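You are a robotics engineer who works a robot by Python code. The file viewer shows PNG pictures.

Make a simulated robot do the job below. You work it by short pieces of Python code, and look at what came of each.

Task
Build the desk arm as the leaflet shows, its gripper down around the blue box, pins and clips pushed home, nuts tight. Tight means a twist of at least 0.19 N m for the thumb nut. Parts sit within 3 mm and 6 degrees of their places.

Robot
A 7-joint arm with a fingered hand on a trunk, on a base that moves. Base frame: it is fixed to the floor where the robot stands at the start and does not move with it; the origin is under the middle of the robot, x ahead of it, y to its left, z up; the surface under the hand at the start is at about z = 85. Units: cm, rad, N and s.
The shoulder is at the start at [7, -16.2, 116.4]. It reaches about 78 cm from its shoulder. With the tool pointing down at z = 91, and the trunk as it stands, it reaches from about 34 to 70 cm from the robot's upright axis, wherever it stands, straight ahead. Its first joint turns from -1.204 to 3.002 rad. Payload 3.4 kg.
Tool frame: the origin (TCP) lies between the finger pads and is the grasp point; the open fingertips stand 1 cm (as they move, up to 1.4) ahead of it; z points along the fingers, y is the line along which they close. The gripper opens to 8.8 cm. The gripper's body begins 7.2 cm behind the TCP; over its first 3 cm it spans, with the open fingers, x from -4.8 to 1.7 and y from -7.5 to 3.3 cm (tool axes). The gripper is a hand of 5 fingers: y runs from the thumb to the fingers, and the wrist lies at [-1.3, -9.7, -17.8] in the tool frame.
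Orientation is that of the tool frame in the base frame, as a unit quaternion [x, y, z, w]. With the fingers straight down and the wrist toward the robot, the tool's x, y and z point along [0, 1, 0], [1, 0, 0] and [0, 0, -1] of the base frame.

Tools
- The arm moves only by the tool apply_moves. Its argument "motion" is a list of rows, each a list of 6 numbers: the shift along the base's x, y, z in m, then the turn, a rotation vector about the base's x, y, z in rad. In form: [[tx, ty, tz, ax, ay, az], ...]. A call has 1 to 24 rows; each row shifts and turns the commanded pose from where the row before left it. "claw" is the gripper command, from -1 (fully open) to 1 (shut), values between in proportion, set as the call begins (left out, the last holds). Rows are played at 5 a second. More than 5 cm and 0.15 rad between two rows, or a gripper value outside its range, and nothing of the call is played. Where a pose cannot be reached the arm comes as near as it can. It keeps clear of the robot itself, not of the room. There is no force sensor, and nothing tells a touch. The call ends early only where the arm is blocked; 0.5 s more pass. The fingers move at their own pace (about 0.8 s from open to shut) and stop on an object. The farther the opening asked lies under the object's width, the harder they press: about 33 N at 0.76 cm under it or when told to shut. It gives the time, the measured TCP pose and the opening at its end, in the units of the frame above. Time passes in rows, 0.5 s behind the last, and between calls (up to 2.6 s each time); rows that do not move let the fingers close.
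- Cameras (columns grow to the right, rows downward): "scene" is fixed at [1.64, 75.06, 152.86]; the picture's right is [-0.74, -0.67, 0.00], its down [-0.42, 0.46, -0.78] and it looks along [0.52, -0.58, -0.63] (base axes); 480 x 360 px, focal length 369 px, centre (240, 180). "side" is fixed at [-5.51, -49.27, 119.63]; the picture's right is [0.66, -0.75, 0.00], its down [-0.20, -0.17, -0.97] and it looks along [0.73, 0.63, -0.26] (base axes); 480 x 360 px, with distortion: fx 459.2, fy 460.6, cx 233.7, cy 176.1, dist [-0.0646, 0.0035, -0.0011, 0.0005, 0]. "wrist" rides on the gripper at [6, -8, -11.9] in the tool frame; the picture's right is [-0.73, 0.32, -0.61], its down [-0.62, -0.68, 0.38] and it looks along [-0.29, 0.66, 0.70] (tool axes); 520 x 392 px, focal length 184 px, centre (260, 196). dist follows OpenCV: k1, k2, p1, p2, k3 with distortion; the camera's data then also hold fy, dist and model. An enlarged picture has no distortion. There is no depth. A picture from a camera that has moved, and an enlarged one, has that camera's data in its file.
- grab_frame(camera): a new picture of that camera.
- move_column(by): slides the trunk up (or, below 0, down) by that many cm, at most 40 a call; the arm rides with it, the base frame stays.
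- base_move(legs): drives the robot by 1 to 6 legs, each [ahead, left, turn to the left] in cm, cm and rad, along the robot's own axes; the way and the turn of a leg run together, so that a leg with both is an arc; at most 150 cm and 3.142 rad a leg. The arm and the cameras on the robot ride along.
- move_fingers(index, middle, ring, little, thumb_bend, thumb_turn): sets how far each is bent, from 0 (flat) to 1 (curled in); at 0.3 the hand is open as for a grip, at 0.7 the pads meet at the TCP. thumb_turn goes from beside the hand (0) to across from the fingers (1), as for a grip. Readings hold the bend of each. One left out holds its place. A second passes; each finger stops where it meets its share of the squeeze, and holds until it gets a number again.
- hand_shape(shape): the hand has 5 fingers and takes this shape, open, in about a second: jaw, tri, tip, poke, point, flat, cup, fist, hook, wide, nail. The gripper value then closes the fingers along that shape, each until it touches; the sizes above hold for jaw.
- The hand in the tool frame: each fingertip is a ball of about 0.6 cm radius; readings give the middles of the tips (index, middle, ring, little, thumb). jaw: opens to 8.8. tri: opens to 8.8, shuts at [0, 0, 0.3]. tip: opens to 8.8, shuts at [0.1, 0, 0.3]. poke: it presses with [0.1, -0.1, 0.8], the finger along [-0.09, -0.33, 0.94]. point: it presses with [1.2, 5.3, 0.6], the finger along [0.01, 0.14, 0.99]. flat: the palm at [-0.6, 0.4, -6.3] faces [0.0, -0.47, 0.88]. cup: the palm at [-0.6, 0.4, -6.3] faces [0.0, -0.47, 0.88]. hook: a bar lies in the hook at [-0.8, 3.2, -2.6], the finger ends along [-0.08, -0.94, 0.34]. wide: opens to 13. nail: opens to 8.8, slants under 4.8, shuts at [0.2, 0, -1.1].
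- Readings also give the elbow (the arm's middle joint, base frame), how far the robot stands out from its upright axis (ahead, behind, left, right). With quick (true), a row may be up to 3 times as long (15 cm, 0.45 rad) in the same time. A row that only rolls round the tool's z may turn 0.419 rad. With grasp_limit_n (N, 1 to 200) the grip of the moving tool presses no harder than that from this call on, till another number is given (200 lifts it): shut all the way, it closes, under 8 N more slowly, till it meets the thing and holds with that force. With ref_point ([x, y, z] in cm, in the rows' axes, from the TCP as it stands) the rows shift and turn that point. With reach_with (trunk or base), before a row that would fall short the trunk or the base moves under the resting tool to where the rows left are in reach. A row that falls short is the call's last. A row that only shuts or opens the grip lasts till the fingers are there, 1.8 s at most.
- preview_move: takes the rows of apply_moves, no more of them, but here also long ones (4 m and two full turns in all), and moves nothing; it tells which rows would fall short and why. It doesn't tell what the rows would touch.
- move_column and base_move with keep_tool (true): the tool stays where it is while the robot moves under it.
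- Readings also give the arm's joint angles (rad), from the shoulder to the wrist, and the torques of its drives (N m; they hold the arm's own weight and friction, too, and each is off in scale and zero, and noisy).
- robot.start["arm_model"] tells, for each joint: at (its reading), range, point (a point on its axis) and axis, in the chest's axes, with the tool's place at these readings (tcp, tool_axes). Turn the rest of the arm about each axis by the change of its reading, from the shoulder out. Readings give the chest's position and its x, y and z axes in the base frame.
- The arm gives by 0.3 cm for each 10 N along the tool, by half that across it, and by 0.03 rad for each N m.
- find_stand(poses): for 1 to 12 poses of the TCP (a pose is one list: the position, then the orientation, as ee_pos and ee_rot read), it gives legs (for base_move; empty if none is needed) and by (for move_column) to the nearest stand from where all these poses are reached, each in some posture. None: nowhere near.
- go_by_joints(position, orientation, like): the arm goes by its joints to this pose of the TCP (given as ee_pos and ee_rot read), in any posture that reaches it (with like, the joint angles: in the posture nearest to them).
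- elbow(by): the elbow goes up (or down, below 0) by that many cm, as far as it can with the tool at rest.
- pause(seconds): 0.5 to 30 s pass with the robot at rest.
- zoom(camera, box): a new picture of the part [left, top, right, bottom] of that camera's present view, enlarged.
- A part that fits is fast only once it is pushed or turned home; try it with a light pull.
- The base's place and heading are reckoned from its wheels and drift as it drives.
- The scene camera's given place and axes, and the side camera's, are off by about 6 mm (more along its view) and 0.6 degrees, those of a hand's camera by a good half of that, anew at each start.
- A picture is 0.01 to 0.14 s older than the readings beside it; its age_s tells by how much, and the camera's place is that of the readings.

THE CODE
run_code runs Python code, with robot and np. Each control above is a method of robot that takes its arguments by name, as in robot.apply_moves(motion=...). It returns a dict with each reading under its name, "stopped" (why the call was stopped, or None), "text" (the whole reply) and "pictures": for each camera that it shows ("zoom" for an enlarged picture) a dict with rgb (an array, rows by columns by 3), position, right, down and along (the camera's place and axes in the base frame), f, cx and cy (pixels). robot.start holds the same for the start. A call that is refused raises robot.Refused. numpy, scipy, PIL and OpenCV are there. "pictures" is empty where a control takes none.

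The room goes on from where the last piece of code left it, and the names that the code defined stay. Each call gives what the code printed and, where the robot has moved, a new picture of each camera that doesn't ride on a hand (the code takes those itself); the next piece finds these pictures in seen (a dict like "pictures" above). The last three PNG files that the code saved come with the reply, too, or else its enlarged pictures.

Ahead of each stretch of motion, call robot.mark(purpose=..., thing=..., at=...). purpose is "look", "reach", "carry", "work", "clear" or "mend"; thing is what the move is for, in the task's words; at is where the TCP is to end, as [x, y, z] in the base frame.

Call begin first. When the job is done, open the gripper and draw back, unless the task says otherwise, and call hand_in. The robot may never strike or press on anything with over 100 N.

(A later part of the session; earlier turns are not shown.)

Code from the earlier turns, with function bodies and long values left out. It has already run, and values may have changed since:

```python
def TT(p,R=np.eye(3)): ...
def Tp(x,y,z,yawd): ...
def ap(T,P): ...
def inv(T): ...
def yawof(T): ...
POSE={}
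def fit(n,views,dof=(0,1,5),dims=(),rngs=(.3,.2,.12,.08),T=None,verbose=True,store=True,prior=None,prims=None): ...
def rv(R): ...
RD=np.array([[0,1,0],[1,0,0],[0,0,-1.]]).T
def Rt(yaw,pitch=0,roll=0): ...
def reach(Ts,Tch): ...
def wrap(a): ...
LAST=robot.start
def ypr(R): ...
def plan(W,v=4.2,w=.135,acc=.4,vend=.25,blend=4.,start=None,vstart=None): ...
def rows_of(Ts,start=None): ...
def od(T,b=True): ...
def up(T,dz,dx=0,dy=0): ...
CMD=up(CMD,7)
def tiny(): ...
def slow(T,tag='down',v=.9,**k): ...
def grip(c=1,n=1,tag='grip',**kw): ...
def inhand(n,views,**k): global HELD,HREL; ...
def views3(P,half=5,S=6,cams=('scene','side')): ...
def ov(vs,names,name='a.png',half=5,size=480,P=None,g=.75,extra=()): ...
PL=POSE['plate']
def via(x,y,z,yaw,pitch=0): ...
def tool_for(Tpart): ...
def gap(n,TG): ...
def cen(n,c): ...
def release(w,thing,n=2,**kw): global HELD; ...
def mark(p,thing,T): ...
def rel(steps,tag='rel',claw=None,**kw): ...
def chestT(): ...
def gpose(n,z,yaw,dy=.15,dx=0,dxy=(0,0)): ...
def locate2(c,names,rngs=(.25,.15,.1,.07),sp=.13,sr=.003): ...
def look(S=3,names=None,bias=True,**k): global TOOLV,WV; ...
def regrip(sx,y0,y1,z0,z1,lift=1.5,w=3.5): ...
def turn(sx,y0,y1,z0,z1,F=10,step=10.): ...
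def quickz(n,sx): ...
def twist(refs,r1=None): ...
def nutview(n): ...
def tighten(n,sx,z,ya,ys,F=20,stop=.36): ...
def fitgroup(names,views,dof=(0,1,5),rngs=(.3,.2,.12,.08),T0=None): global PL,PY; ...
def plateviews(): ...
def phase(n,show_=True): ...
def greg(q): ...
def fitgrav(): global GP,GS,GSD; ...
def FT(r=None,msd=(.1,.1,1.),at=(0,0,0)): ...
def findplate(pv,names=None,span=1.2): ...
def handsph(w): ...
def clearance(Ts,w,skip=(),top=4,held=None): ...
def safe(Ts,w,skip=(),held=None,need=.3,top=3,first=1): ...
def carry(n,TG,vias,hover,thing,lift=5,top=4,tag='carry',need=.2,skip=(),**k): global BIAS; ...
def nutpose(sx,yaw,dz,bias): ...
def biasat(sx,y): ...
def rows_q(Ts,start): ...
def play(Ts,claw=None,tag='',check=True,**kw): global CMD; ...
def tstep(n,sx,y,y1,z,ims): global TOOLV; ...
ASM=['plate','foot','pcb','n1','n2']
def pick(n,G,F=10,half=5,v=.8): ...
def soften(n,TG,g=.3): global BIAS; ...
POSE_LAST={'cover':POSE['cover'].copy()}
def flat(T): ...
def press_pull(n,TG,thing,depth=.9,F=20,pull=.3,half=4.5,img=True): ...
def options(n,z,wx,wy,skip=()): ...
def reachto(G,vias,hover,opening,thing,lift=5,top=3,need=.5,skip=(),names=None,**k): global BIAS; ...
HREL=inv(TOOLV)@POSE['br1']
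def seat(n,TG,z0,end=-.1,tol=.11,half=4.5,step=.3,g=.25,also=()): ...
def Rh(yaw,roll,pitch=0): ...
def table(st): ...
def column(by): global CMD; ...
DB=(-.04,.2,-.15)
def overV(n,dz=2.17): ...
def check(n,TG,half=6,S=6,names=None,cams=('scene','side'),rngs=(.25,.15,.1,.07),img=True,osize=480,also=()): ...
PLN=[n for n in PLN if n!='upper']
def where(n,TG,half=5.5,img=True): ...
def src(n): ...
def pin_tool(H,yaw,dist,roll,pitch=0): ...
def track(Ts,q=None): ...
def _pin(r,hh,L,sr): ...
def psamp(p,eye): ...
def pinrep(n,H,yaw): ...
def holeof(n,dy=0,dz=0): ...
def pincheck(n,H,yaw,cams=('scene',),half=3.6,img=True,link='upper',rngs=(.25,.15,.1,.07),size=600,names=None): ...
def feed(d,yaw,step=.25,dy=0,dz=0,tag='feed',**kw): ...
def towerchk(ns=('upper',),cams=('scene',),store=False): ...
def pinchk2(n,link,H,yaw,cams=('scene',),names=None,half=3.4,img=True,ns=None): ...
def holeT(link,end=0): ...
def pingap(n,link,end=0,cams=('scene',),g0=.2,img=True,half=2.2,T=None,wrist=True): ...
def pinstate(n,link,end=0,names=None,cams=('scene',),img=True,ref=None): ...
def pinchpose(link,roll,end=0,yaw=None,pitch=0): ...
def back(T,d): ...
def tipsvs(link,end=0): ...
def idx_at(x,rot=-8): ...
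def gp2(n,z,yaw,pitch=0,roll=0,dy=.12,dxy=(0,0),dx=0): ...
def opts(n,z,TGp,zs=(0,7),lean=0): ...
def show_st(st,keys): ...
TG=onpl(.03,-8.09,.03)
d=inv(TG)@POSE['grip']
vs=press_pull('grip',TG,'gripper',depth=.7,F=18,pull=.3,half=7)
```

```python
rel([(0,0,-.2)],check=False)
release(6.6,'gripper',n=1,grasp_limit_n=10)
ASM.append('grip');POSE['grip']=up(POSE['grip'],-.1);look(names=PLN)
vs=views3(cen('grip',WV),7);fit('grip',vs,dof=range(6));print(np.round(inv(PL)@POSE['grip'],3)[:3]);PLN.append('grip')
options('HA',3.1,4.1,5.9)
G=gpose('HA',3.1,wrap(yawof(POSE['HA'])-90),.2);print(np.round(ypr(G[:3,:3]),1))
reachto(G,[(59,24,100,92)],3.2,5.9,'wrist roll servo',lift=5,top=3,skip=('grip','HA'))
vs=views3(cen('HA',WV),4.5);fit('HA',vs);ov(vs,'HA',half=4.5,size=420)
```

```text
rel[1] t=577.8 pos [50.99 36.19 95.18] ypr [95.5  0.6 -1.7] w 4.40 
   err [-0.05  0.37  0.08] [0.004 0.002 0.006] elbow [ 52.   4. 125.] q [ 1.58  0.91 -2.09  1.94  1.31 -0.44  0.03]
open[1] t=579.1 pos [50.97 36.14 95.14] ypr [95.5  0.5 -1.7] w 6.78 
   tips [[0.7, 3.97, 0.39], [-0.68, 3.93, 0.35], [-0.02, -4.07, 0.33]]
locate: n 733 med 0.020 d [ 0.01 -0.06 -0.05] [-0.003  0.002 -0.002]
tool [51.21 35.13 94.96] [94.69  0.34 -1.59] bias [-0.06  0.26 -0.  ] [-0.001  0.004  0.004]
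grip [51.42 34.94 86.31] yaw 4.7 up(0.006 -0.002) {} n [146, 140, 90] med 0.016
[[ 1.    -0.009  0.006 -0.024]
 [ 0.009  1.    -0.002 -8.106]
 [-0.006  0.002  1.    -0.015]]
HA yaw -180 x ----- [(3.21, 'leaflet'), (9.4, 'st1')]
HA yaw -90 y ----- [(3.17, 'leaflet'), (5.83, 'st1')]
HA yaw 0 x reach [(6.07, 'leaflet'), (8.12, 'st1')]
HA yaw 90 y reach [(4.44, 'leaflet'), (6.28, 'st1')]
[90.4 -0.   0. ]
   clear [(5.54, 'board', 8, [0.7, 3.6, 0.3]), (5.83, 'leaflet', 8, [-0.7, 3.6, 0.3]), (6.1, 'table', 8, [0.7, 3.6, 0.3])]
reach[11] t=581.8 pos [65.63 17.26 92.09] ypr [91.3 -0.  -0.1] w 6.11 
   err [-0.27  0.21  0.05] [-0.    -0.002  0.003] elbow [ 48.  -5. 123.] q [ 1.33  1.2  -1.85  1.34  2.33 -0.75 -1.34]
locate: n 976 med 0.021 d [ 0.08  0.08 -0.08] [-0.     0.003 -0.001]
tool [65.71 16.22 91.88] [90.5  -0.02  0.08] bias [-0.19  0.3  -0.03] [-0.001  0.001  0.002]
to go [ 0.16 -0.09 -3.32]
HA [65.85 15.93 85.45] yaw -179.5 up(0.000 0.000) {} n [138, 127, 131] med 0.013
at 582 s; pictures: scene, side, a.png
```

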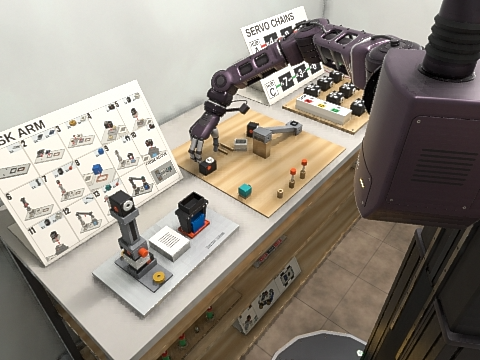

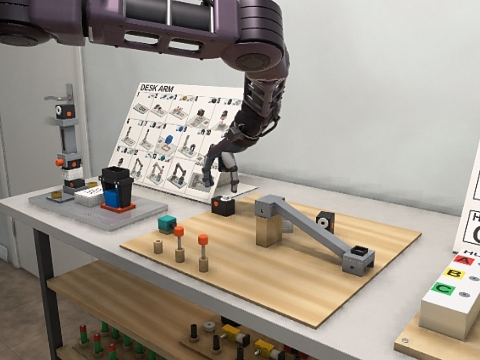

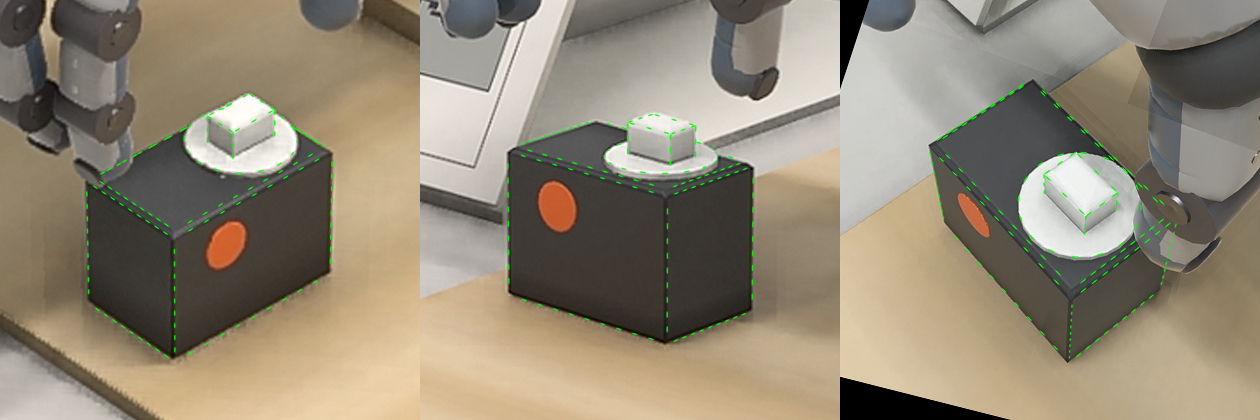

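```python
G=gpose('HA',3.15,wrap(yawof(POSE['HA'])-90),.2)
PLN.remove('HA')
slow(G,v=.8);grip(1,grasp_limit_n=10);look(names=[n for n in POSE if n!='HA']);vs=views3(cen('HA',WV),4.5);inhand('HA',vs)
ok=np.abs((RD@HREL[:3,:3])[:2,2]).max()<.06 and abs(LAST['gripper_width']-4.3)<.6
if ok:
    TG=flat(POSE['grip'])@Tp(0,0,7.22,180);TG[:3,3]=ap(POSE['grip'],[0,0,7.22])
    carry('HA',TG,[(59,24,103,92)],4.2,'wrist roll servo',lift=8,top=2.5)
    vs=check('HA',TG,5.5,6,names=PLN,also=('grip',),osize=440,rngs=(.4,.25,.15,.1,.07))
else: ov(vs,'HA',half=4.5,size=420)
```

```text
down[6] t=583.2 pos [65.89 17.12 88.68] ypr [91.3 -0.  -0.1] w 6.11 
   err [-0.15  0.16 -0.09] [-0.    -0.001  0.004] elbow [ 48.  -4. 121.] q [ 1.26  1.14 -1.87  1.25  2.44 -0.72 -1.46]
grip[1] t=584.7 pos [65.92 17.09 88.65] ypr [91.3 -0.  -0.1] w 4.11 
   tips [[0.82, 2.37, 0.3], [-0.64, 2.43, 0.23], [0.02, -2.95, 0.18]]
locate: n 689 med 0.021 d [-0.03  0.12  0.06] [-0.001  0.002 -0.002]
tool [65.89 16.09 88.57] [90.45 -0.03 -0.03] bias [-0.15  0.26 -0.06] [-0.001  0.     0.002]
HA [65.81 15.74 85.48] yaw 179.8 up(0.016 -0.000) {} n [134, 121, 82] med 0.018
   in hand [ 0.08 -0.35  3.09] tilt [-0.001 -0.016]
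hover [ 51.46  35.28 100.83] [95.3 -0.1 -0.9]
   clear [(2.64, 'grip', 10, [1.4, 1.5, 3.0]), (3.82, 'board', 0, [-1.3, -2.2, 3.0]), (4.38, 'table', 0, [-1.3, -2.2, 3.0])]
   clear [(5.05, 'grip', 3, [1.2, 2.0, 3.0]), (10.04, 'blue', 3, [0.6, 1.9, 3.0]), (11.71, 'leaflet', 0, [-1.3, 1.5, 3.0])]
carry[12] t=587.6 pos [ 51.24  36.28 101.22] ypr [96.2 -0.  -0.9] w 3.95 
   err [-0.03  0.25  0.11] [0.    0.001 0.003] elbow [ 51.   2. 128.] q [ 1.73  0.94 -2.05  2.    1.53 -0.57 -0.07]
locate: n 923 med 0.021 d [-0.07  0.11  0.04] [-0.002  0.003 -0.003]
tool [ 51.4   35.44 101.12] [95.3  -0.15 -0.76] bias [-0.1   0.37  0.15] [-0.002  0.003 -0.   ]
HA [51.33 35.06 97.99] yaw -175.2 up(0.007 0.006) {} n [135, 114, 82] med 0.018
   in hand [ 0.14 -0.37  3.13] tilt [ 0.003 -0.021]
   off target: xyz [ 0.122 -0.142  4.454] rot deg [ 0.31 -0.45  0.1 ]
   tips [[0.67, 2.33, 0.29], [-0.78, 2.29, 0.33], [0.08, -2.99, 0.33]]
at 588 s; pictures: scene, side, a.png
```

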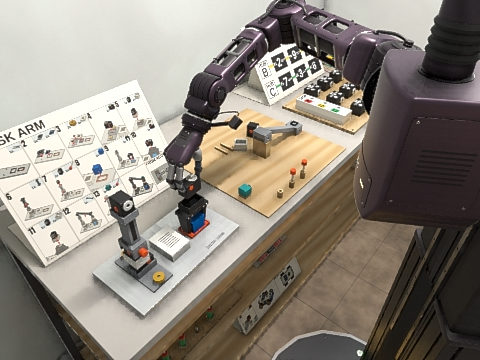

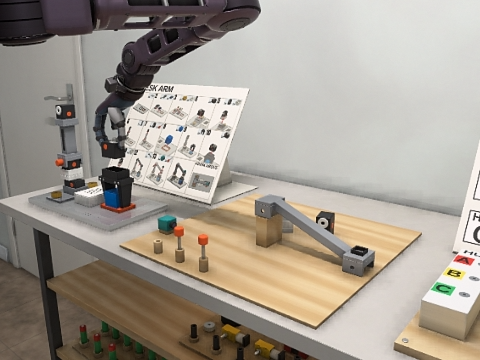

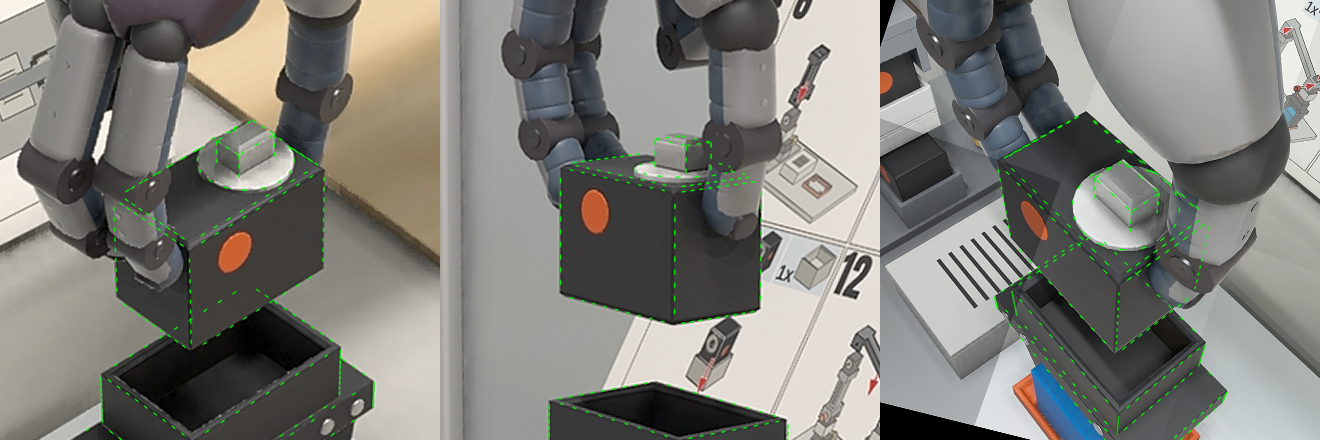

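```python
def errp(n,TG): return PL[:3,:3].T@(POSE[n][:3,3]-TG[:3,3])
def seat2(n,TG,z0,end=-.05,tol=.1,half=5,step=.3,gain=.7,also=(),names=None,osize=420):
    for it in range(3):
        e=errp(n,TG);dz=z0-e[2] if it==0 else -.06;k=max(1,int(np.ceil(abs(dz)/.55)))
        w=np.r_[np.ones(k-1),.5] if k>1 else np.ones(1);w=w/w.sum()
        rel([(-gain*e[0]*a,-gain*e[1]*a,dz*a) for a in w],tag='align')
        vs=check(n,TG,half,6,names=names or PLN,img=False);e=errp(n,TG)
        if np.abs(e[:2]).max()<tol: break
    else: ov(vs,[n]+list(also),half=half,size=osize);return vs
    dz=end-e[2];k=int(np.ceil(abs(dz)/step));st=[(-.4*e[0],-.4*e[1],-.15)]+[(0,0,(dz+.15)/k)]*k
    rel(st,tag='insert');print(FT());return check(n,TG,half,6,names=names or PLN,osize=osize,also=also)
vs=seat2('HA',TG,2.25,end=-.08,half=5.5,also=('grip',))
```

```text
align[5] t=589.1 pos [51.19 36.27 99.01] ypr [96.1 -0.  -0.9] w 3.95 
   err [-0.17  0.33  0.1 ] [0.    0.001 0.001] elbow [ 52.   3. 127.] q [ 1.67  0.93 -2.06  1.97  1.48 -0.53 -0.06]
locate: n 907 med 0.021 d [ 0.04  0.   -0.01] [-0.001  0.002 -0.001]
tool [51.46 35.33 98.86] [95.34 -0.1  -0.8 ] bias [-0.13  0.34  0.09] [-0.001  0.003  0.   ]
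HA [51.38 34.95 95.73] yaw -175.0 up(0.012 0.009) {} n [136, 111, 82] med 0.016
   in hand [ 0.15 -0.36  3.13] tilt [ 0.006 -0.026]
   off target: xyz [ 0.078 -0.031  2.201] rot deg [ 0.44 -0.71  0.28]
   tips [[0.67, 2.33, 0.29], [-0.78, 2.29, 0.33], [0.08, -2.99, 0.33]]
insert[9] t=591.3 pos [51.24 36.27 96.58] ypr [96.1 -0.  -0.9] w 3.95 
   err [-0.15  0.34 -0.05] [0.    0.001 0.001] elbow [ 52.   3. 126.] q [ 1.66  0.91 -2.1   1.95  1.46 -0.47 -0.06]
F [0.3 1.1 1. ] M [-0.04  0.02  0.03]
locate: n 887 med 0.020 d [0.06 0.01 0.14] [-0.001  0.002 -0.001]
tool [51.53 35.33 96.58] [95.33 -0.1  -0.78] bias [-0.09  0.35  0.09] [-0.001  0.003  0.   ]
HA [51.50 34.92 93.50] yaw -176.1 up(-0.006 0.008) {} n [104, 81, 56] med 0.015
   in hand [ 0.11 -0.4   3.08] tilt [ 0.007 -0.009]
   off target: xyz [-0.037  0.009 -0.034] rot deg [ 0.47  0.3  -0.82]
   tips [[0.82, 2.4, 0.33], [-0.8, 2.27, 0.29], [0.08, -2.99, 0.33]]
at 591 s; pictures: scene, side, t.png, a.png
```

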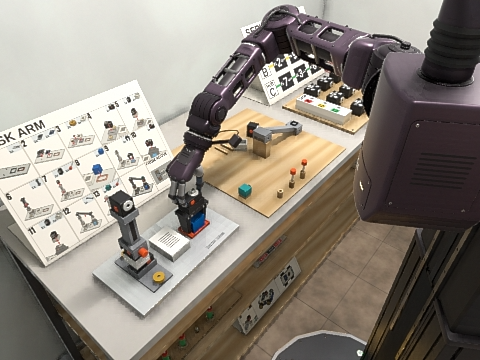

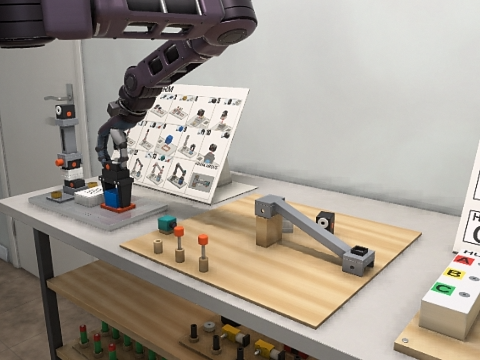

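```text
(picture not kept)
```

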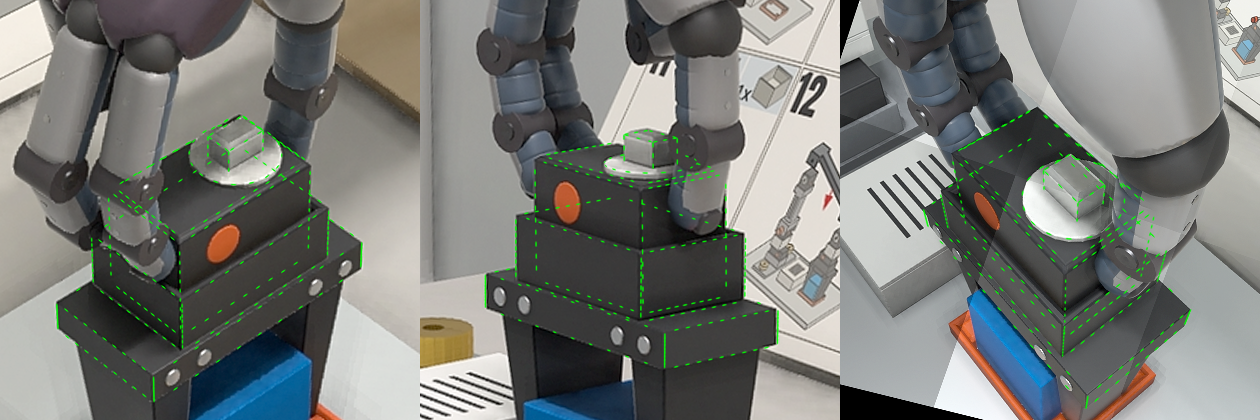

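```python
release(5.9,'wrist roll servo',n=1)
ASM.append('HA');look(names=PLN)
vs=views3(cen('HA',WV),5);fit('HA',vs,dof=range(6));fit('grip',views3(cen('grip',WV),7),dof=range(6));print(np.round(inv(PL)@POSE['HA'],3)[:3]);PLN.append('HA')
options('br2',2.2,5.3,4.8)
y0=yawof(POSE['br2'])
for k,w in ((0,5.3),(90,4.8),(-90,4.8)):
    for p,r in ((0,0),(-6,0),(6,0),(0,10),(0,-10),(0,20),(0,-20)):
        G=gp2('br2',1.9,y0+k,p,r);Ts=[up(G,d) for d in (8,4,0)]
        print(k,p,r,reach([od(T,False) for T in Ts],chestT()),[(a[0],a[1],a[3]) for a in clearance(Ts,w,('br2','board','table'),2)])
tiny()
```

```text
open[1] t=592.5 pos [51.32 36.2  96.64] ypr [96.1 -0.  -0.8] w 6.03 
   tips [[0.84, 3.62, 0.29], [-0.83, 3.48, 0.33], [-0.03, -3.58, 0.33]]
locate: n 885 med 0.019 d [-0.    0.02  0.02] [-0.002  0.    -0.001]
tool [51.55 35.27 96.53] [95.31 -0.15 -0.77] bias [-0.07  0.3   0.03] [-0.002  0.003 -0.   ]
HA [51.50 34.89 93.50] yaw -175.5 up(-0.003 0.007) {} n [107, 85, 82] med 0.016
grip [51.45 34.95 86.32] yaw 4.2 up(0.003 -0.003) {} n [129, 129, 111] med 0.017
[[-1.     0.006 -0.002  0.048]
 [-0.006 -1.     0.007 -8.165]
 [-0.002  0.007  1.     7.172]]
br2 yaw 40 x reach [(0.38, 'st2'), (0.45, 'fore')]
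br2 yaw 130 y ----- [(1.8, 'st2'), (2.09, 'fore')]
br2 yaw -140 x ----- [(-0.06, 'blk'), (0.12, 'fore')]
br2 yaw -50 y reach [(0.9, 'fore'), (1.8, 'blk')]
0 0 0 [ True  True  True] [(0.38, 'st2', [0.7, 3.2, 0.3]), (0.41, 'fore', [-0.2, -4.2, -7.0])]
0 -6 0 [ True  True  True] [(0.02, 'st2', [0.7, 3.2, 0.3]), (0.95, 'fore', [-0.1, -4.3, -6.0])]
0 6 0 [ True  True  True] [(-0.24, 'fore', [-0.2, -4.2, -7.0]), (0.11, 'blk', [0.0, -4.5, -4.0])]
0 0 10 [ True  True  True] [(0.5, 'st2', [0.7, 3.2, 0.3]), (0.98, 'blk', [0.0, -4.5, -4.0])]
0 0 -10 [ True  True  True] [(-0.37, 'fore', [-0.2, -4.2, -7.0]), (0.0, 'blk', [0.0, -4.5, -4.0])]
0 0 20 [ True  True  True] [(0.62, 'st2', [0.7, 3.2, 0.3]), (1.52, 'blk', [0.0, -3.9, -2.3])]
0 0 -20 [ True  True  True] [(-1.2, 'fore', [-0.2, -4.2, -7.0]), (-0.49, 'blk', [0.0, -4.5, -4.0])]
90 0 0 [False False False] [(1.77, 'st2', [-0.7, 3.0, 0.3]), (2.09, 'fore', [0.7, 2.6, -7.0])]
90 -6 0 [False False False] [(1.65, 'st2', [-0.7, 3.0, 0.3]), (2.03, 'fore', [0.7, 2.6, -7.0])]
90 6 0 [False False False] [(1.91, 'st2', [-0.7, 3.0, 0.3]), (2.15, 'fore', [0.7, 3.2, -5.8])]
90 0 10 [False False False] [(1.73, 'st2', [-0.7, 3.0, 0.3]), (2.42, 'fore', [0.7, 3.0, 0.3])]
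90 0 -10 [False False False] [(0.84, 'fore', [0.7, 2.6, -7.0]), (1.83, 'st2', [-0.7, 3.0, 0.3])]
90 0 20 [False False False] [(1.71, 'st2', [-0.7, 3.0, 0.3]), (2.46, 'fore', [0.7, 3.0, 0.3])]
90 0 -20 [False False False] [(-0.27, 'fore', [0.7, 2.6, -7.0]), (1.13, 'blk', [0.7, 3.2, -5.8])]
-90 0 0 [ True  True  True] [(0.9, 'fore', [-3.3, -2.9, -8.8]), (1.77, 'blk', [-3.3, 0.3, -4.2])]
-90 -6 0 [ True  True  True] [(1.33, 'fore', [-3.3, -2.9, -8.8]), (1.81, 'V2', [-0.7, 4.2, -3.3])]
-90 6 0 [ True  True  True] [(0.59, 'fore', [-3.3, -2.9, -8.8]), (1.47, 'blk', [-3.2, -0.0, -4.5])]
-90 0 10 [ True  True  True] [(-0.03, 'fore', [-3.3, -1.3, -8.6]), (0.96, 'blk', [-3.2, -0.3, -4.9])]
-90 0 -10 [False  True  True] [(1.96, 'fore', [-3.3, -2.9, -8.8]), (2.12, 'st2', [0.0, -3.0, 0.2])]
-90 0 20 [ True  True  True] [(-1.04, 'fore', [-3.3, -1.3, -8.6]), (0.1, 'blk', [-3.1, -0.6, -5.2])]
-90 0 -20 [False False  True] [(2.1, 'st2', [0.0, -3.0, 0.2]), (2.79, 'V2', [-0.7, 4.1, -2.6])]
at 593 s; pictures: scene, side, t.png
```

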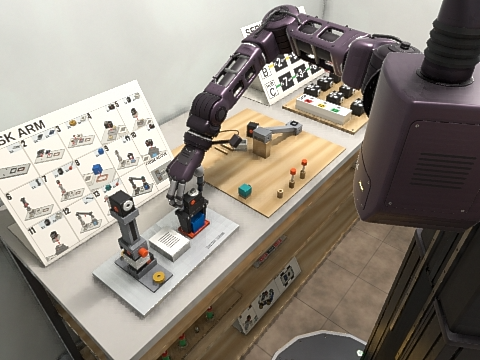

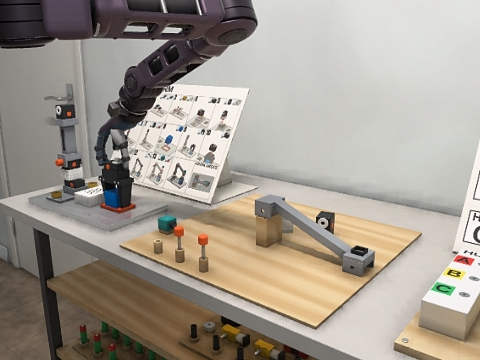

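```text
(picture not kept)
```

```python
BIAS=(np.array(DB),np.eye(3))
G=gp2('br2',1.9,y0,0,12,dy=.2);print(clearance([up(G,d) for d in (8,4,0)],5.0,('br2','board','table'),3))
T1=plan([up(CMD,5),via(60,22,103,65),od(up(G,7)),od(up(G,3.2))],blend=6,vend=.12,acc=.3,w=.145,v=4.6)
TGb=flat(POSE['HA'])@Tp(0,0,0,180);TGb[:3,3]=ap(POSE['HA'],[0,.9,3.68]);Hh=inv(G)@POSE['br2']
Hp=up(TGb,3.5)@inv(Hh);print(np.round(ypr(Hp[:3,:3]),1))
for dz in (0,6):
    T2=plan([od(up(G,8)),od(TT([60,18,105],Rt(22,0,12))),od(up(Hp,2.5)),od(Hp),od(up(Hp,-3.5))],start=od(G),blend=6,vend=.12,acc=.3)
    k=track(T1+[od(G)]+[up(T,-dz) for T in T2]);print(np.round(k[[len(T1)]+list(range(len(T1)+2,len(k),3))+[-1]],2))
print(robot.preview_move(motion=rows_of((T1+[od(G)])[::2]+T2[::2]))['text'][:300]);tiny()
```

```text
[(0.52, 'st2', 2, [0.7, 3.1, 0.3]), (1.21, 'blk', 2, [0.0, -4.4, -4.0]), (1.3, 'fore', 2, [0.0, -4.4, -4.0])]
[ 4.5 -0.  12. ]
[[ 1.06  1.43 -1.83  1.2   2.83 -0.51 -1.2   0.  ]
 [ 1.19  1.51 -1.85  1.3   2.6  -0.54 -0.99  0.  ]
 [ 1.32  1.67 -1.68  1.79  1.68 -0.56  0.09  0.  ]
 [ 1.39  1.55 -1.56  2.19  1.03 -0.88  1.08  0.  ]
 [ 1.48  1.15 -1.61  2.37  0.79 -1.38  1.77  0.  ]
 [ 1.77  0.78 -2.13  2.32  0.71 -1.37  2.31  0.  ]
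 [ 1.72  0.76 -2.15  2.29  0.65 -1.36  2.33  0.  ]]
[[ 1.06  1.43 -1.83  1.2   2.83 -0.51 -1.2   0.  ]
 [ 0.69  1.38 -1.43  1.12  2.76 -0.53 -1.2   0.  ]
 [ 0.93  1.58 -1.5   1.7   1.74 -0.35  0.01  0.  ]
 [ 1.02  1.5  -1.4   2.13  0.82 -0.75  1.2   0.  ]
 [ 1.06  1.11 -1.37  2.32  0.57 -1.37  1.73  0.  ]
 [ 1.56  0.76 -2.11  2.23  0.53 -1.36  2.33  0.  ]
 [ 1.51  0.75 -2.13  2.19  0.48 -1.35  2.35  0.  ]]
every row is in reach
fingertips at the last pose, as now bent (base frame): [[55.0, 36.2, 100.0], [55.0, 34.6, 99.7], [51.2, 31.9, 104.4], [51.3, 30.8, 104.8], [47.9, 34.7, 99.8]]
at 593 s; pictures: scene, side, t.png
```

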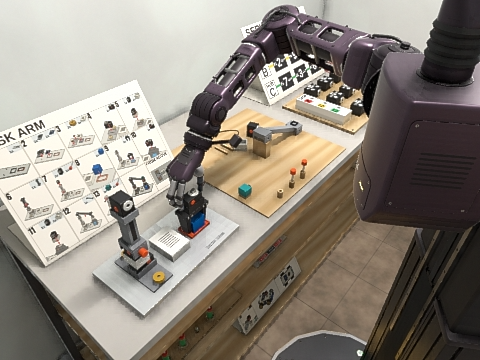

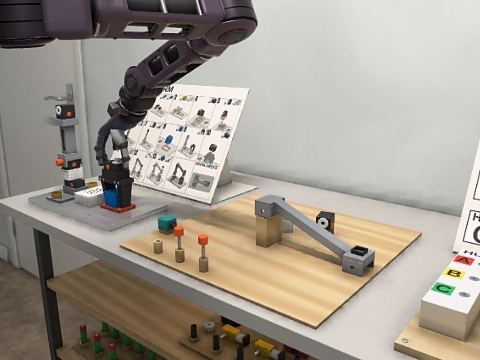

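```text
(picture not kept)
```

```python
reachto(G,[(61,22,103,65)],3.4,5.0,'wrist bracket',lift=5,top=4,skip=('HA','grip','br2'),v=4.0,w=.13)
vs=views3(cen('br2',WV),4.5);fit('br2',vs);ov(vs,['br2','st2','fore'],half=6,size=480)
```

```text
clear [(1.5, 'fore', 13, [0.0, -4.1, -3.2]), (1.78, 'blk', 13, [0.0, -3.2, -0.4]), (3.98, 'st2', 13, [-0.7, 3.1, 0.3])]
reach[16] t=596.6 pos [66.97  1.39 91.18] ypr [40.7 -0.  11.6] w 5.07 
   err [-0.21  0.17 -0.15] [-0.006 -0.004  0.002] elbow [ 42. -12. 124.] q [ 1.49  1.51 -2.18  1.33  2.64 -0.5  -1.01]
locate: n 386 med 0.014 d [0.03 0.03 0.03] [-0.     0.002 -0.   ]
tool [66.81  0.29 91.08] [39.99 -0.11 11.66] bias [-0.19  0.21 -0.12] [-0.006 -0.002  0.002]
to go [ 0.14 -0.01 -3.43]
br2 [66.74 0.20 85.45] yaw 39.8 up(0.000 0.000) {} n [81, 17, 48] med 0.016
at 597 s; pictures: scene, side, a.png
```

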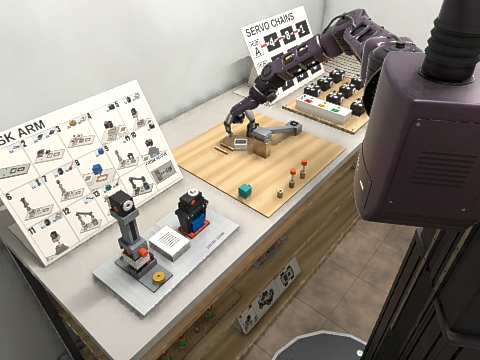

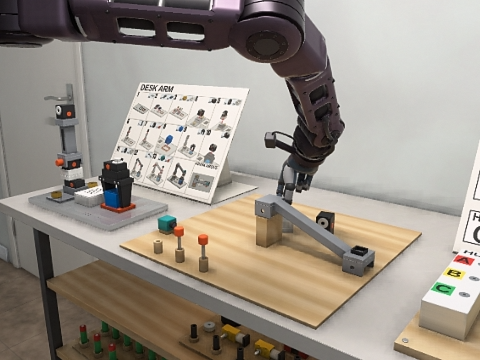

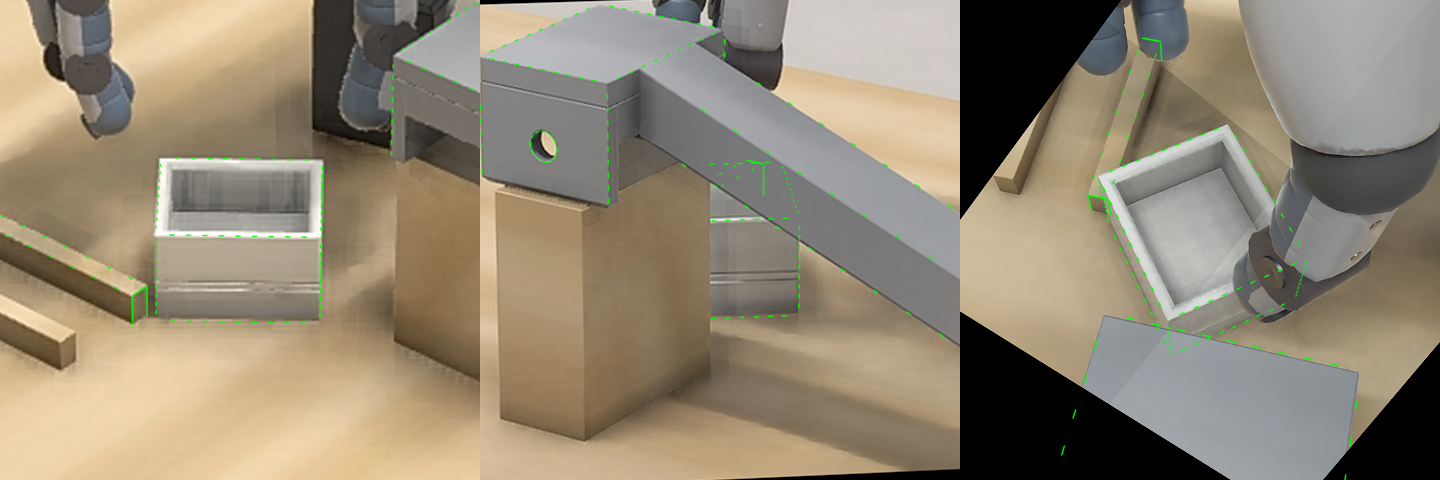

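```python
y0=yawof(POSE['br2']);G=gp2('br2',1.95,y0,0,12,dy=.2)
BIAS=(BIAS[0]*[.8,1,.7],BIAS[1])
slow(G,v=.7);grip(1,grasp_limit_n=10);look(names=[n for n in POSE if n!='br2']);vs=views3(cen('br2',WV),4.5);inhand('br2',vs);print(FT())
fit('fore',views3(cen('fore',WV),12),store=False)
ov(vs,'br2',half=4.5,size=420)
```

```text
down[7] t=598.3 pos [67.14  1.5  87.86] ypr [40.5  0.  12. ] w 5.07 
   err [-0.13  0.28 -0.06] [-0.006 -0.002  0.002] elbow [ 43. -11. 123.] q [ 1.2   1.43 -2.    1.23  2.87 -0.48 -1.22]
grip[1] t=599.8 pos [67.12  1.5  87.89] ypr [40.5  0.  12. ] w 3.38 
   tips [[0.76, 2.37, 0.46], [-0.72, 2.39, 0.35], [0.08, -2.63, 0.36]]
locate: n 297 med 0.010 d [ 0.02 -0.02 -0.01] [-0.002  0.001 -0.002]
tool [66.95  0.35 87.75] [39.74 -0.06 11.98] bias [-0.13  0.27 -0.04] [-0.007 -0.001  0.001]
br2 [66.85 0.23 85.44] yaw 39.6 up(0.003 0.014) {} n [73, 16, 19] med 0.014
   in hand [-0.5  -0.15  2.25] tilt [0.01  0.216]
F [ 1.1 -0.5 -0.3] M [-0.03  0.01  0.09]
fore [59.72 -10.52 85.45] yaw 1.1 up(0.000 0.000) {} n [226, 226, 26] med 0.011
at 600 s; pictures: scene, side, a.png
```

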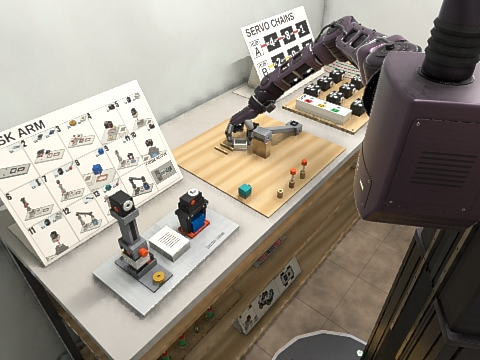

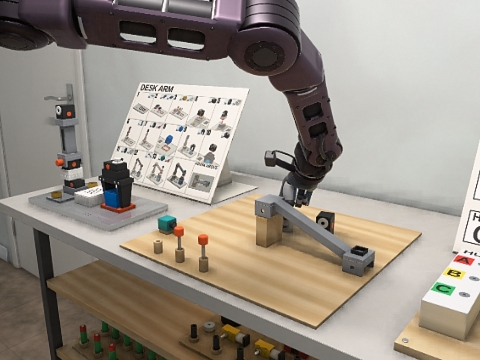

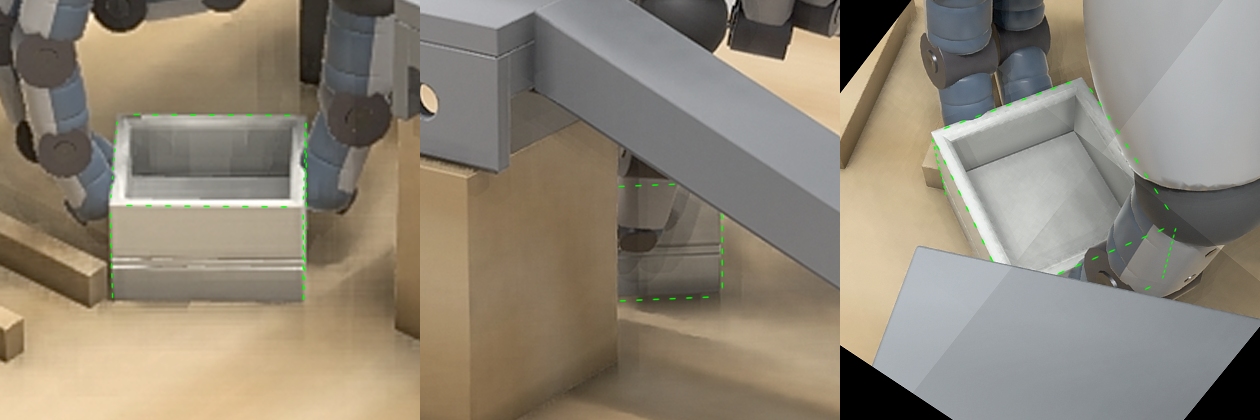

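```python
TG=flat(POSE['HA'])@Tp(0,0,0,180);TG[:3,3]=ap(POSE['HA'],[0,.9,3.68])
mark('carry','wrist bracket',tool_for(TG))
column(7)
BIAS=(np.array(DB),np.eye(3));Ht=tool_for(up(TG,3.2));print(np.round(ypr(Ht[:3,:3]),1))
Ts=plan([up(CMD,4),od(TT([61,17,105.5],Rt(22,0,12))),od(up(Ht,3)),od(Ht)],blend=6,vend=.12,acc=.3,v=3.8,w=.12);safe(Ts,4.2,(),'br2',need=1.0)
play(Ts,tag='carry')
vs=check('br2',TG,5,6,names=PLN,also=('HA',),osize=440,rngs=(.4,.25,.15,.1,.07))
```

```text
col t=601.2 pos [67.11  1.49 94.86] ypr [40.5  0.  12. ] w 3.38 
[7.29, 20.22, 133.45] [-0.16  0.27 -0.06]
[ 4.6  0.6 12.5]
   clear [(2.85, 'HA', 14, [1.2, 0.3, 2.6]), (2.94, 'fore', 0, [1.3, -2.2, 2.4]), (4.95, 'blk', 0, [0.9, -2.2, 2.5])]
carry[16] t=605.6 pos [ 51.51  34.82 102.88] ypr [ 5.6  0.5 12.7] w 3.47 
   err [-0.    0.04 -0.1 ] [0.003 0.003 0.004] elbow [ 53.   8. 132.] q [ 1.57  0.75 -2.13  2.24  0.51 -1.37  2.35]
locate: n 971 med 0.018 d [-0.03  0.13  0.01] [-0.001 -0.001 -0.001]
tool [ 51.69  34.   102.75] [ 4.84  0.48 12.6 ] bias [-0.04  0.17 -0.09] [0.002 0.003 0.004]
br2 [51.47 34.00 100.45] yaw 4.5 up(0.020 0.009) {} n [75, 76, 40] med 0.023
   in hand [-0.48 -0.24  2.24] tilt [0.029 0.225]
   off target: xyz [-0.084 -0.009  3.268] rot deg [-0.4   1.21  0.01]
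   tips [[0.8, 2.19, 0.35], [-0.83, 2.18, 0.26], [0.08, -2.63, 0.36]]
at 606 s; pictures: scene, side, a.png
```

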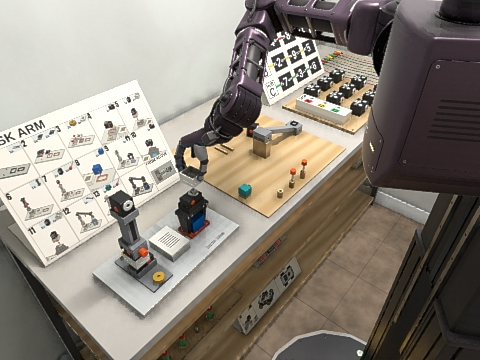

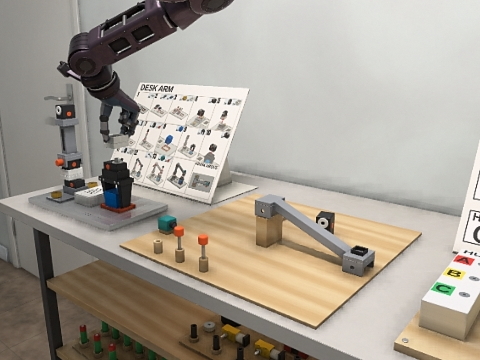

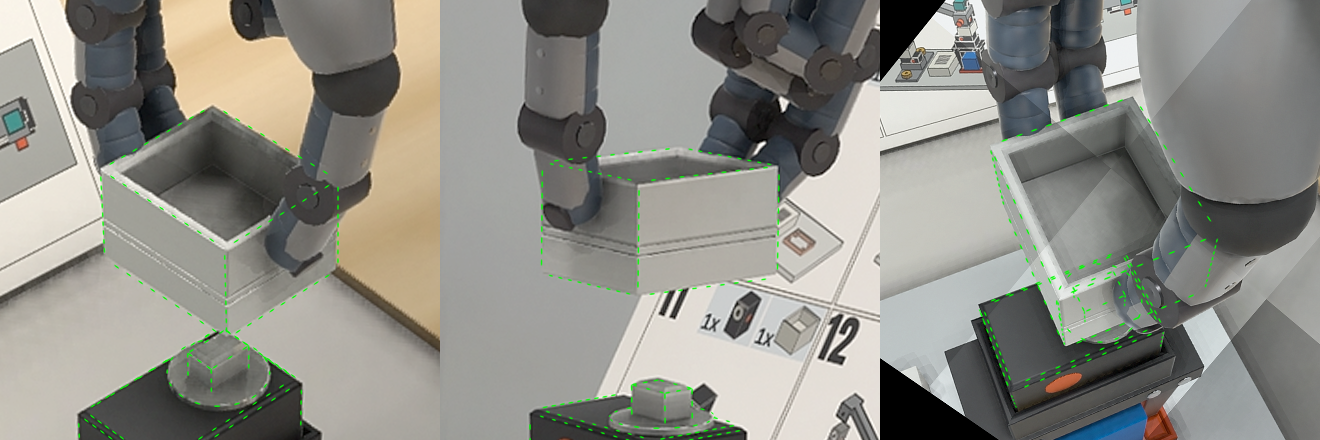

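```python
vs=seat2('br2',TG,1.15,end=.05,half=5,step=.25,also=('HA',))
```

```text
align[4] t=606.7 pos [ 51.39  35.05 100.84] ypr [ 5.6  0.5 12.6] w 3.45 
   err [-0.18  0.26 -0.02] [0.002 0.001 0.006] elbow [ 52.   9. 130.] q [ 1.51  0.73 -2.14  2.2   0.46 -1.35  2.37]
locate: n 916 med 0.018 d [ 0.12 -0.    0.11] [-0.     0.001 -0.002]
tool [ 51.72  34.1  100.82] [ 4.84  0.47 12.57] bias [-0.06  0.26  0.09] [0.002 0.003 0.003]
br2 [51.51 34.09 98.55] yaw 4.5 up(0.019 0.009) {} n [77, 77, 42] med 0.021
   in hand [-0.48 -0.24  2.21] tilt [0.028 0.225]
   off target: xyz [-0.044  0.08   1.366] rot deg [-0.44  1.15 -0.04]
   tips [[0.8, 2.19, 0.35], [-0.83, 2.18, 0.26], [0.08, -2.63, 0.36]]
insert[7] t=608.4 pos [51.48 35.01 99.57] ypr [ 5.6  0.5 12.7] w 3.46 
   err [-0.11  0.25  0.03] [0.003 0.003 0.004] elbow [ 53.   9. 129.] q [ 1.48  0.73 -2.14  2.17  0.43 -1.34  2.37]
F [-0.2 -1.9  3.1] M [-0.03  0.07  0.16]
locate: n 861 med 0.016 d [0.03 0.01 0.07] [-0.001 -0.001 -0.001]
tool [51.73 34.07 99.51] [ 4.84  0.49 12.61] bias [-0.08  0.26  0.1 ] [0.002 0.002 0.004]
br2 [51.50 34.05 97.25] yaw 4.3 up(0.017 0.012) {} n [77, 76, 41] med 0.020
   in hand [-0.49 -0.25  2.2 ] tilt [0.026 0.229]
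   off target: xyz [-0.053  0.041  0.067] rot deg [-0.63  1.01 -0.18]
   tips [[0.8, 2.19, 0.35], [-0.83, 2.18, 0.26], [0.08, -2.63, 0.36]]
at 608 s; pictures: scene, side, t.png, a.png
```

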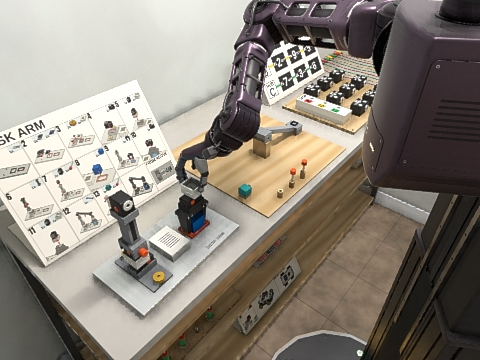

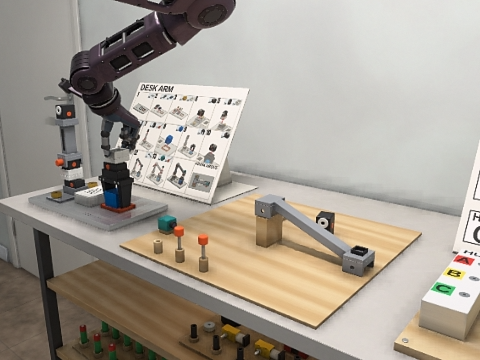

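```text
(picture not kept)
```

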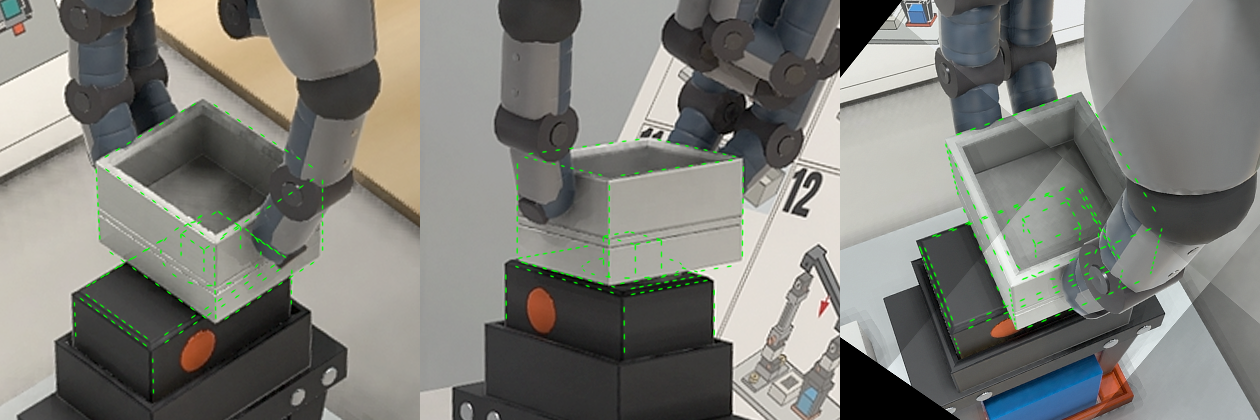

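```python
n='br2';PLNs=[q for q in PLN if q not in('HA','grip')]
def where2(n,TG,half=5,others=(),img=False,names=None):
    look(names=names or PLNs,bias=False);POSE[n]=POSE_LAST.get(n,POSE[n]);vs=views3(cen(n,WV)-[0,0,1],half);inhand(n,vs,rngs=(.3,.2,.1,.07));POSE_LAST[n]=POSE[n].copy();gap(n,TG);print('  ',FT(),[LAST['fingertips'][i] for i in(0,1,4)])
    for o in others:
        T=fit(o,views3(cen(o,WV),6),dof=range(6),store=False,verbose=False,rngs=(.35,.2,.12,.08));d=inv(POSE[o])@T;print('  ',o,'moved',np.round(d[:3,3],3),np.round(np.degrees(rv(d[:3,:3])),2))
    ov(vs,[n]+list(others),half=half,size=420) if img else tiny();return vs
POSE_LAST[n]=POSE[n].copy();mark('work','wrist bracket',tool_for(TG))
rel([(0,0,0)]+[(0,0,-.24)]*4,tag='press',claw=1,grasp_limit_n=20);where2(n,TG,5,('HA','grip'))
```

```text
press[5] t=609.6 pos [51.57 35.1  99.37] ypr [ 5.8  1.  13. ] w 3.26 
   err [-0.02  0.34  0.79] [ 0.009 -0.006  0.008] elbow [ 53.   9. 129.] q [ 1.48  0.72 -2.16  2.16  0.42 -1.33  2.39]
locate: n 734 med 0.014 d [-0.08 -0.08  0.03] [-0.003  0.004 -0.003]
tool [51.71 34.07 99.26] [ 4.88  0.74 12.82] 
br2 [51.52 34.01 97.13] yaw 5.2 up(0.016 0.007) {} n [75, 79, 42] med 0.021
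   in hand [-0.51 -0.22  2.07] tilt [0.029 0.227]
   off target: xyz [-0.038 -0.003 -0.059] rot deg [-0.32  0.92  0.72]
   F [ 0.9 -0.3 15.6] M [-0.04  0.05  0.21] [[0.7, 2.21, 0.3], [-0.83, 2.18, 0.26], [-0.06, -2.52, 0.18]]
   HA moved [-0.007  0.039  0.083] [1.22 0.36 0.15]
   grip moved [ 0.032  0.047 -0.007] [ 0.38 -0.37  0.03]
at 610 s; pictures: scene, side, t.png
```

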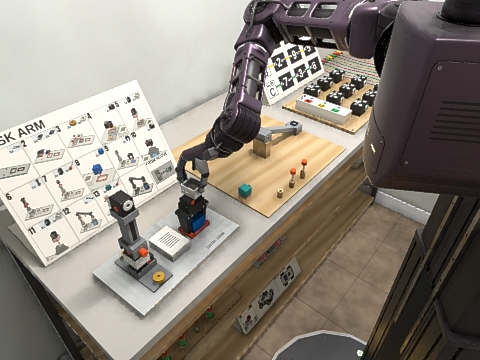

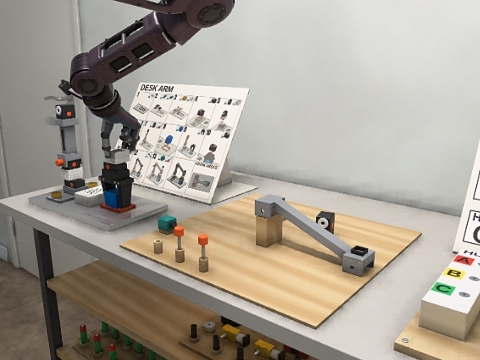

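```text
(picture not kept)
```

```python
rel([(0,0,.41)]*3,tag='pull',claw=1,grasp_limit_n=12);vs=where2(n,TG,5,('HA','grip'),img=True)
```

```text
pull[3] t=610.7 pos [51.46 35.08 99.74] ypr [ 5.6  0.4 12.5] w 3.23 
   err [-0.13  0.32 -0.07] [0.    0.003 0.004] elbow [ 52.   9. 130.] q [ 1.49  0.72 -2.15  2.18  0.44 -1.34  2.38]
locate: n 744 med 0.015 d [-0.03 -0.09 -0.05] [ 0.001  0.    -0.001]
tool [51.64 34.04 99.56] [ 4.85  0.45 12.54] 
br2 [51.40 34.03 97.27] yaw 5.4 up(0.021 0.007) {} n [76, 78, 40] med 0.018
   in hand [-0.48 -0.26  2.24] tilt [0.03  0.222]
   off target: xyz [-0.151  0.033  0.082] rot deg [-0.32  1.25  0.88]
   F [-0.1 -1.7  0.3] M [0.   0.03 0.13] [[0.85, 2.23, 0.34], [-0.76, 2.18, 0.28], [-0.03, -2.57, 0.25]]
   HA moved [ 0.136 -0.069  0.161] [-0.26 -0.39  0.32]
   grip moved [ 0.025  0.028 -0.004] [ 0.17 -0.78 -0.07]
at 611 s; pictures: scene, side, a.png
```

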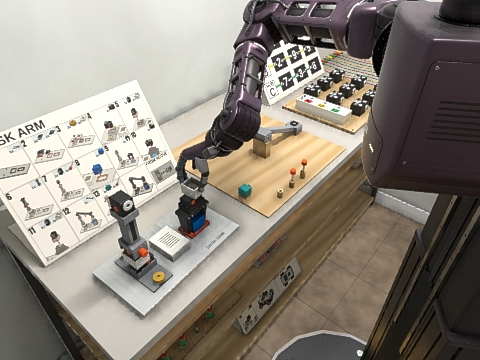

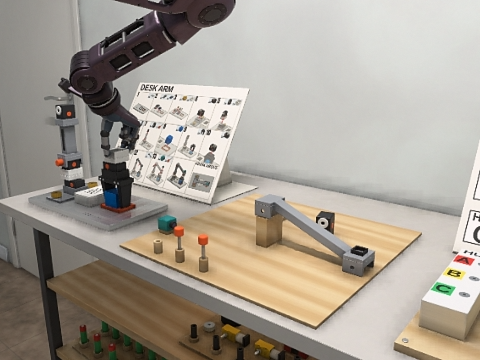

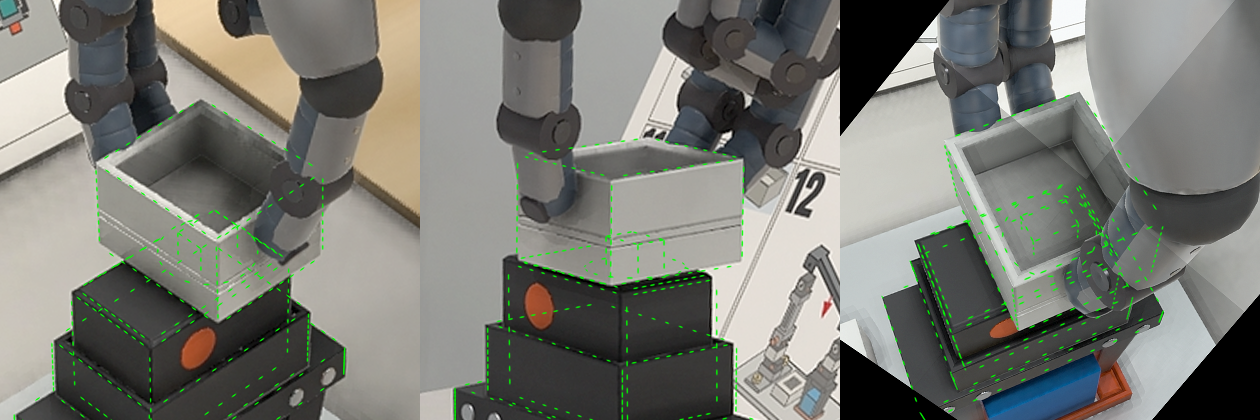

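```python
HA0=POSE['HA'].copy();POSE['HA']=up(HA0,.35,-.1)
rel([(0.04,0,.3)],tag='pull');POSE_LAST[n]=up(POSE_LAST[n],.3);vs=where2(n,TG,5,('HA',),img=True);POSE['HA']=HA0
```

```text
pull[1] t=611.3 pos [51.46 35.11 99.99] ypr [ 5.6  0.4 12.5] w 3.25 
   err [-0.17  0.35 -0.12] [0.    0.003 0.004] elbow [ 52.   9. 130.] q [ 1.5   0.73 -2.15  2.18  0.44 -1.34  2.38]
locate: n 756 med 0.016 d [ 0.02 -0.1   0.04] [ 0.001 -0.    -0.   ]
tool [51.69 34.06 99.89] [ 4.86  0.46 12.56] 
br2 [51.43 34.05 97.61] yaw 5.4 up(0.019 0.011) {} n [77, 77, 40] med 0.020
   in hand [-0.49 -0.29  2.23] tilt [0.028 0.226]
   off target: xyz [-0.127  0.049  0.42 ] rot deg [-0.52  1.16  0.86]
   F [-0.4 -1.4  0.2] M [-0.03 -0.08  0.03] [[0.85, 2.23, 0.34], [-0.73, 2.21, 0.42], [-0.03, -2.57, 0.25]]
   HA moved [ 0.014 -0.068  0.141] [-0.1  -0.56  0.34]
at 611 s; pictures: scene, side, a.png
```

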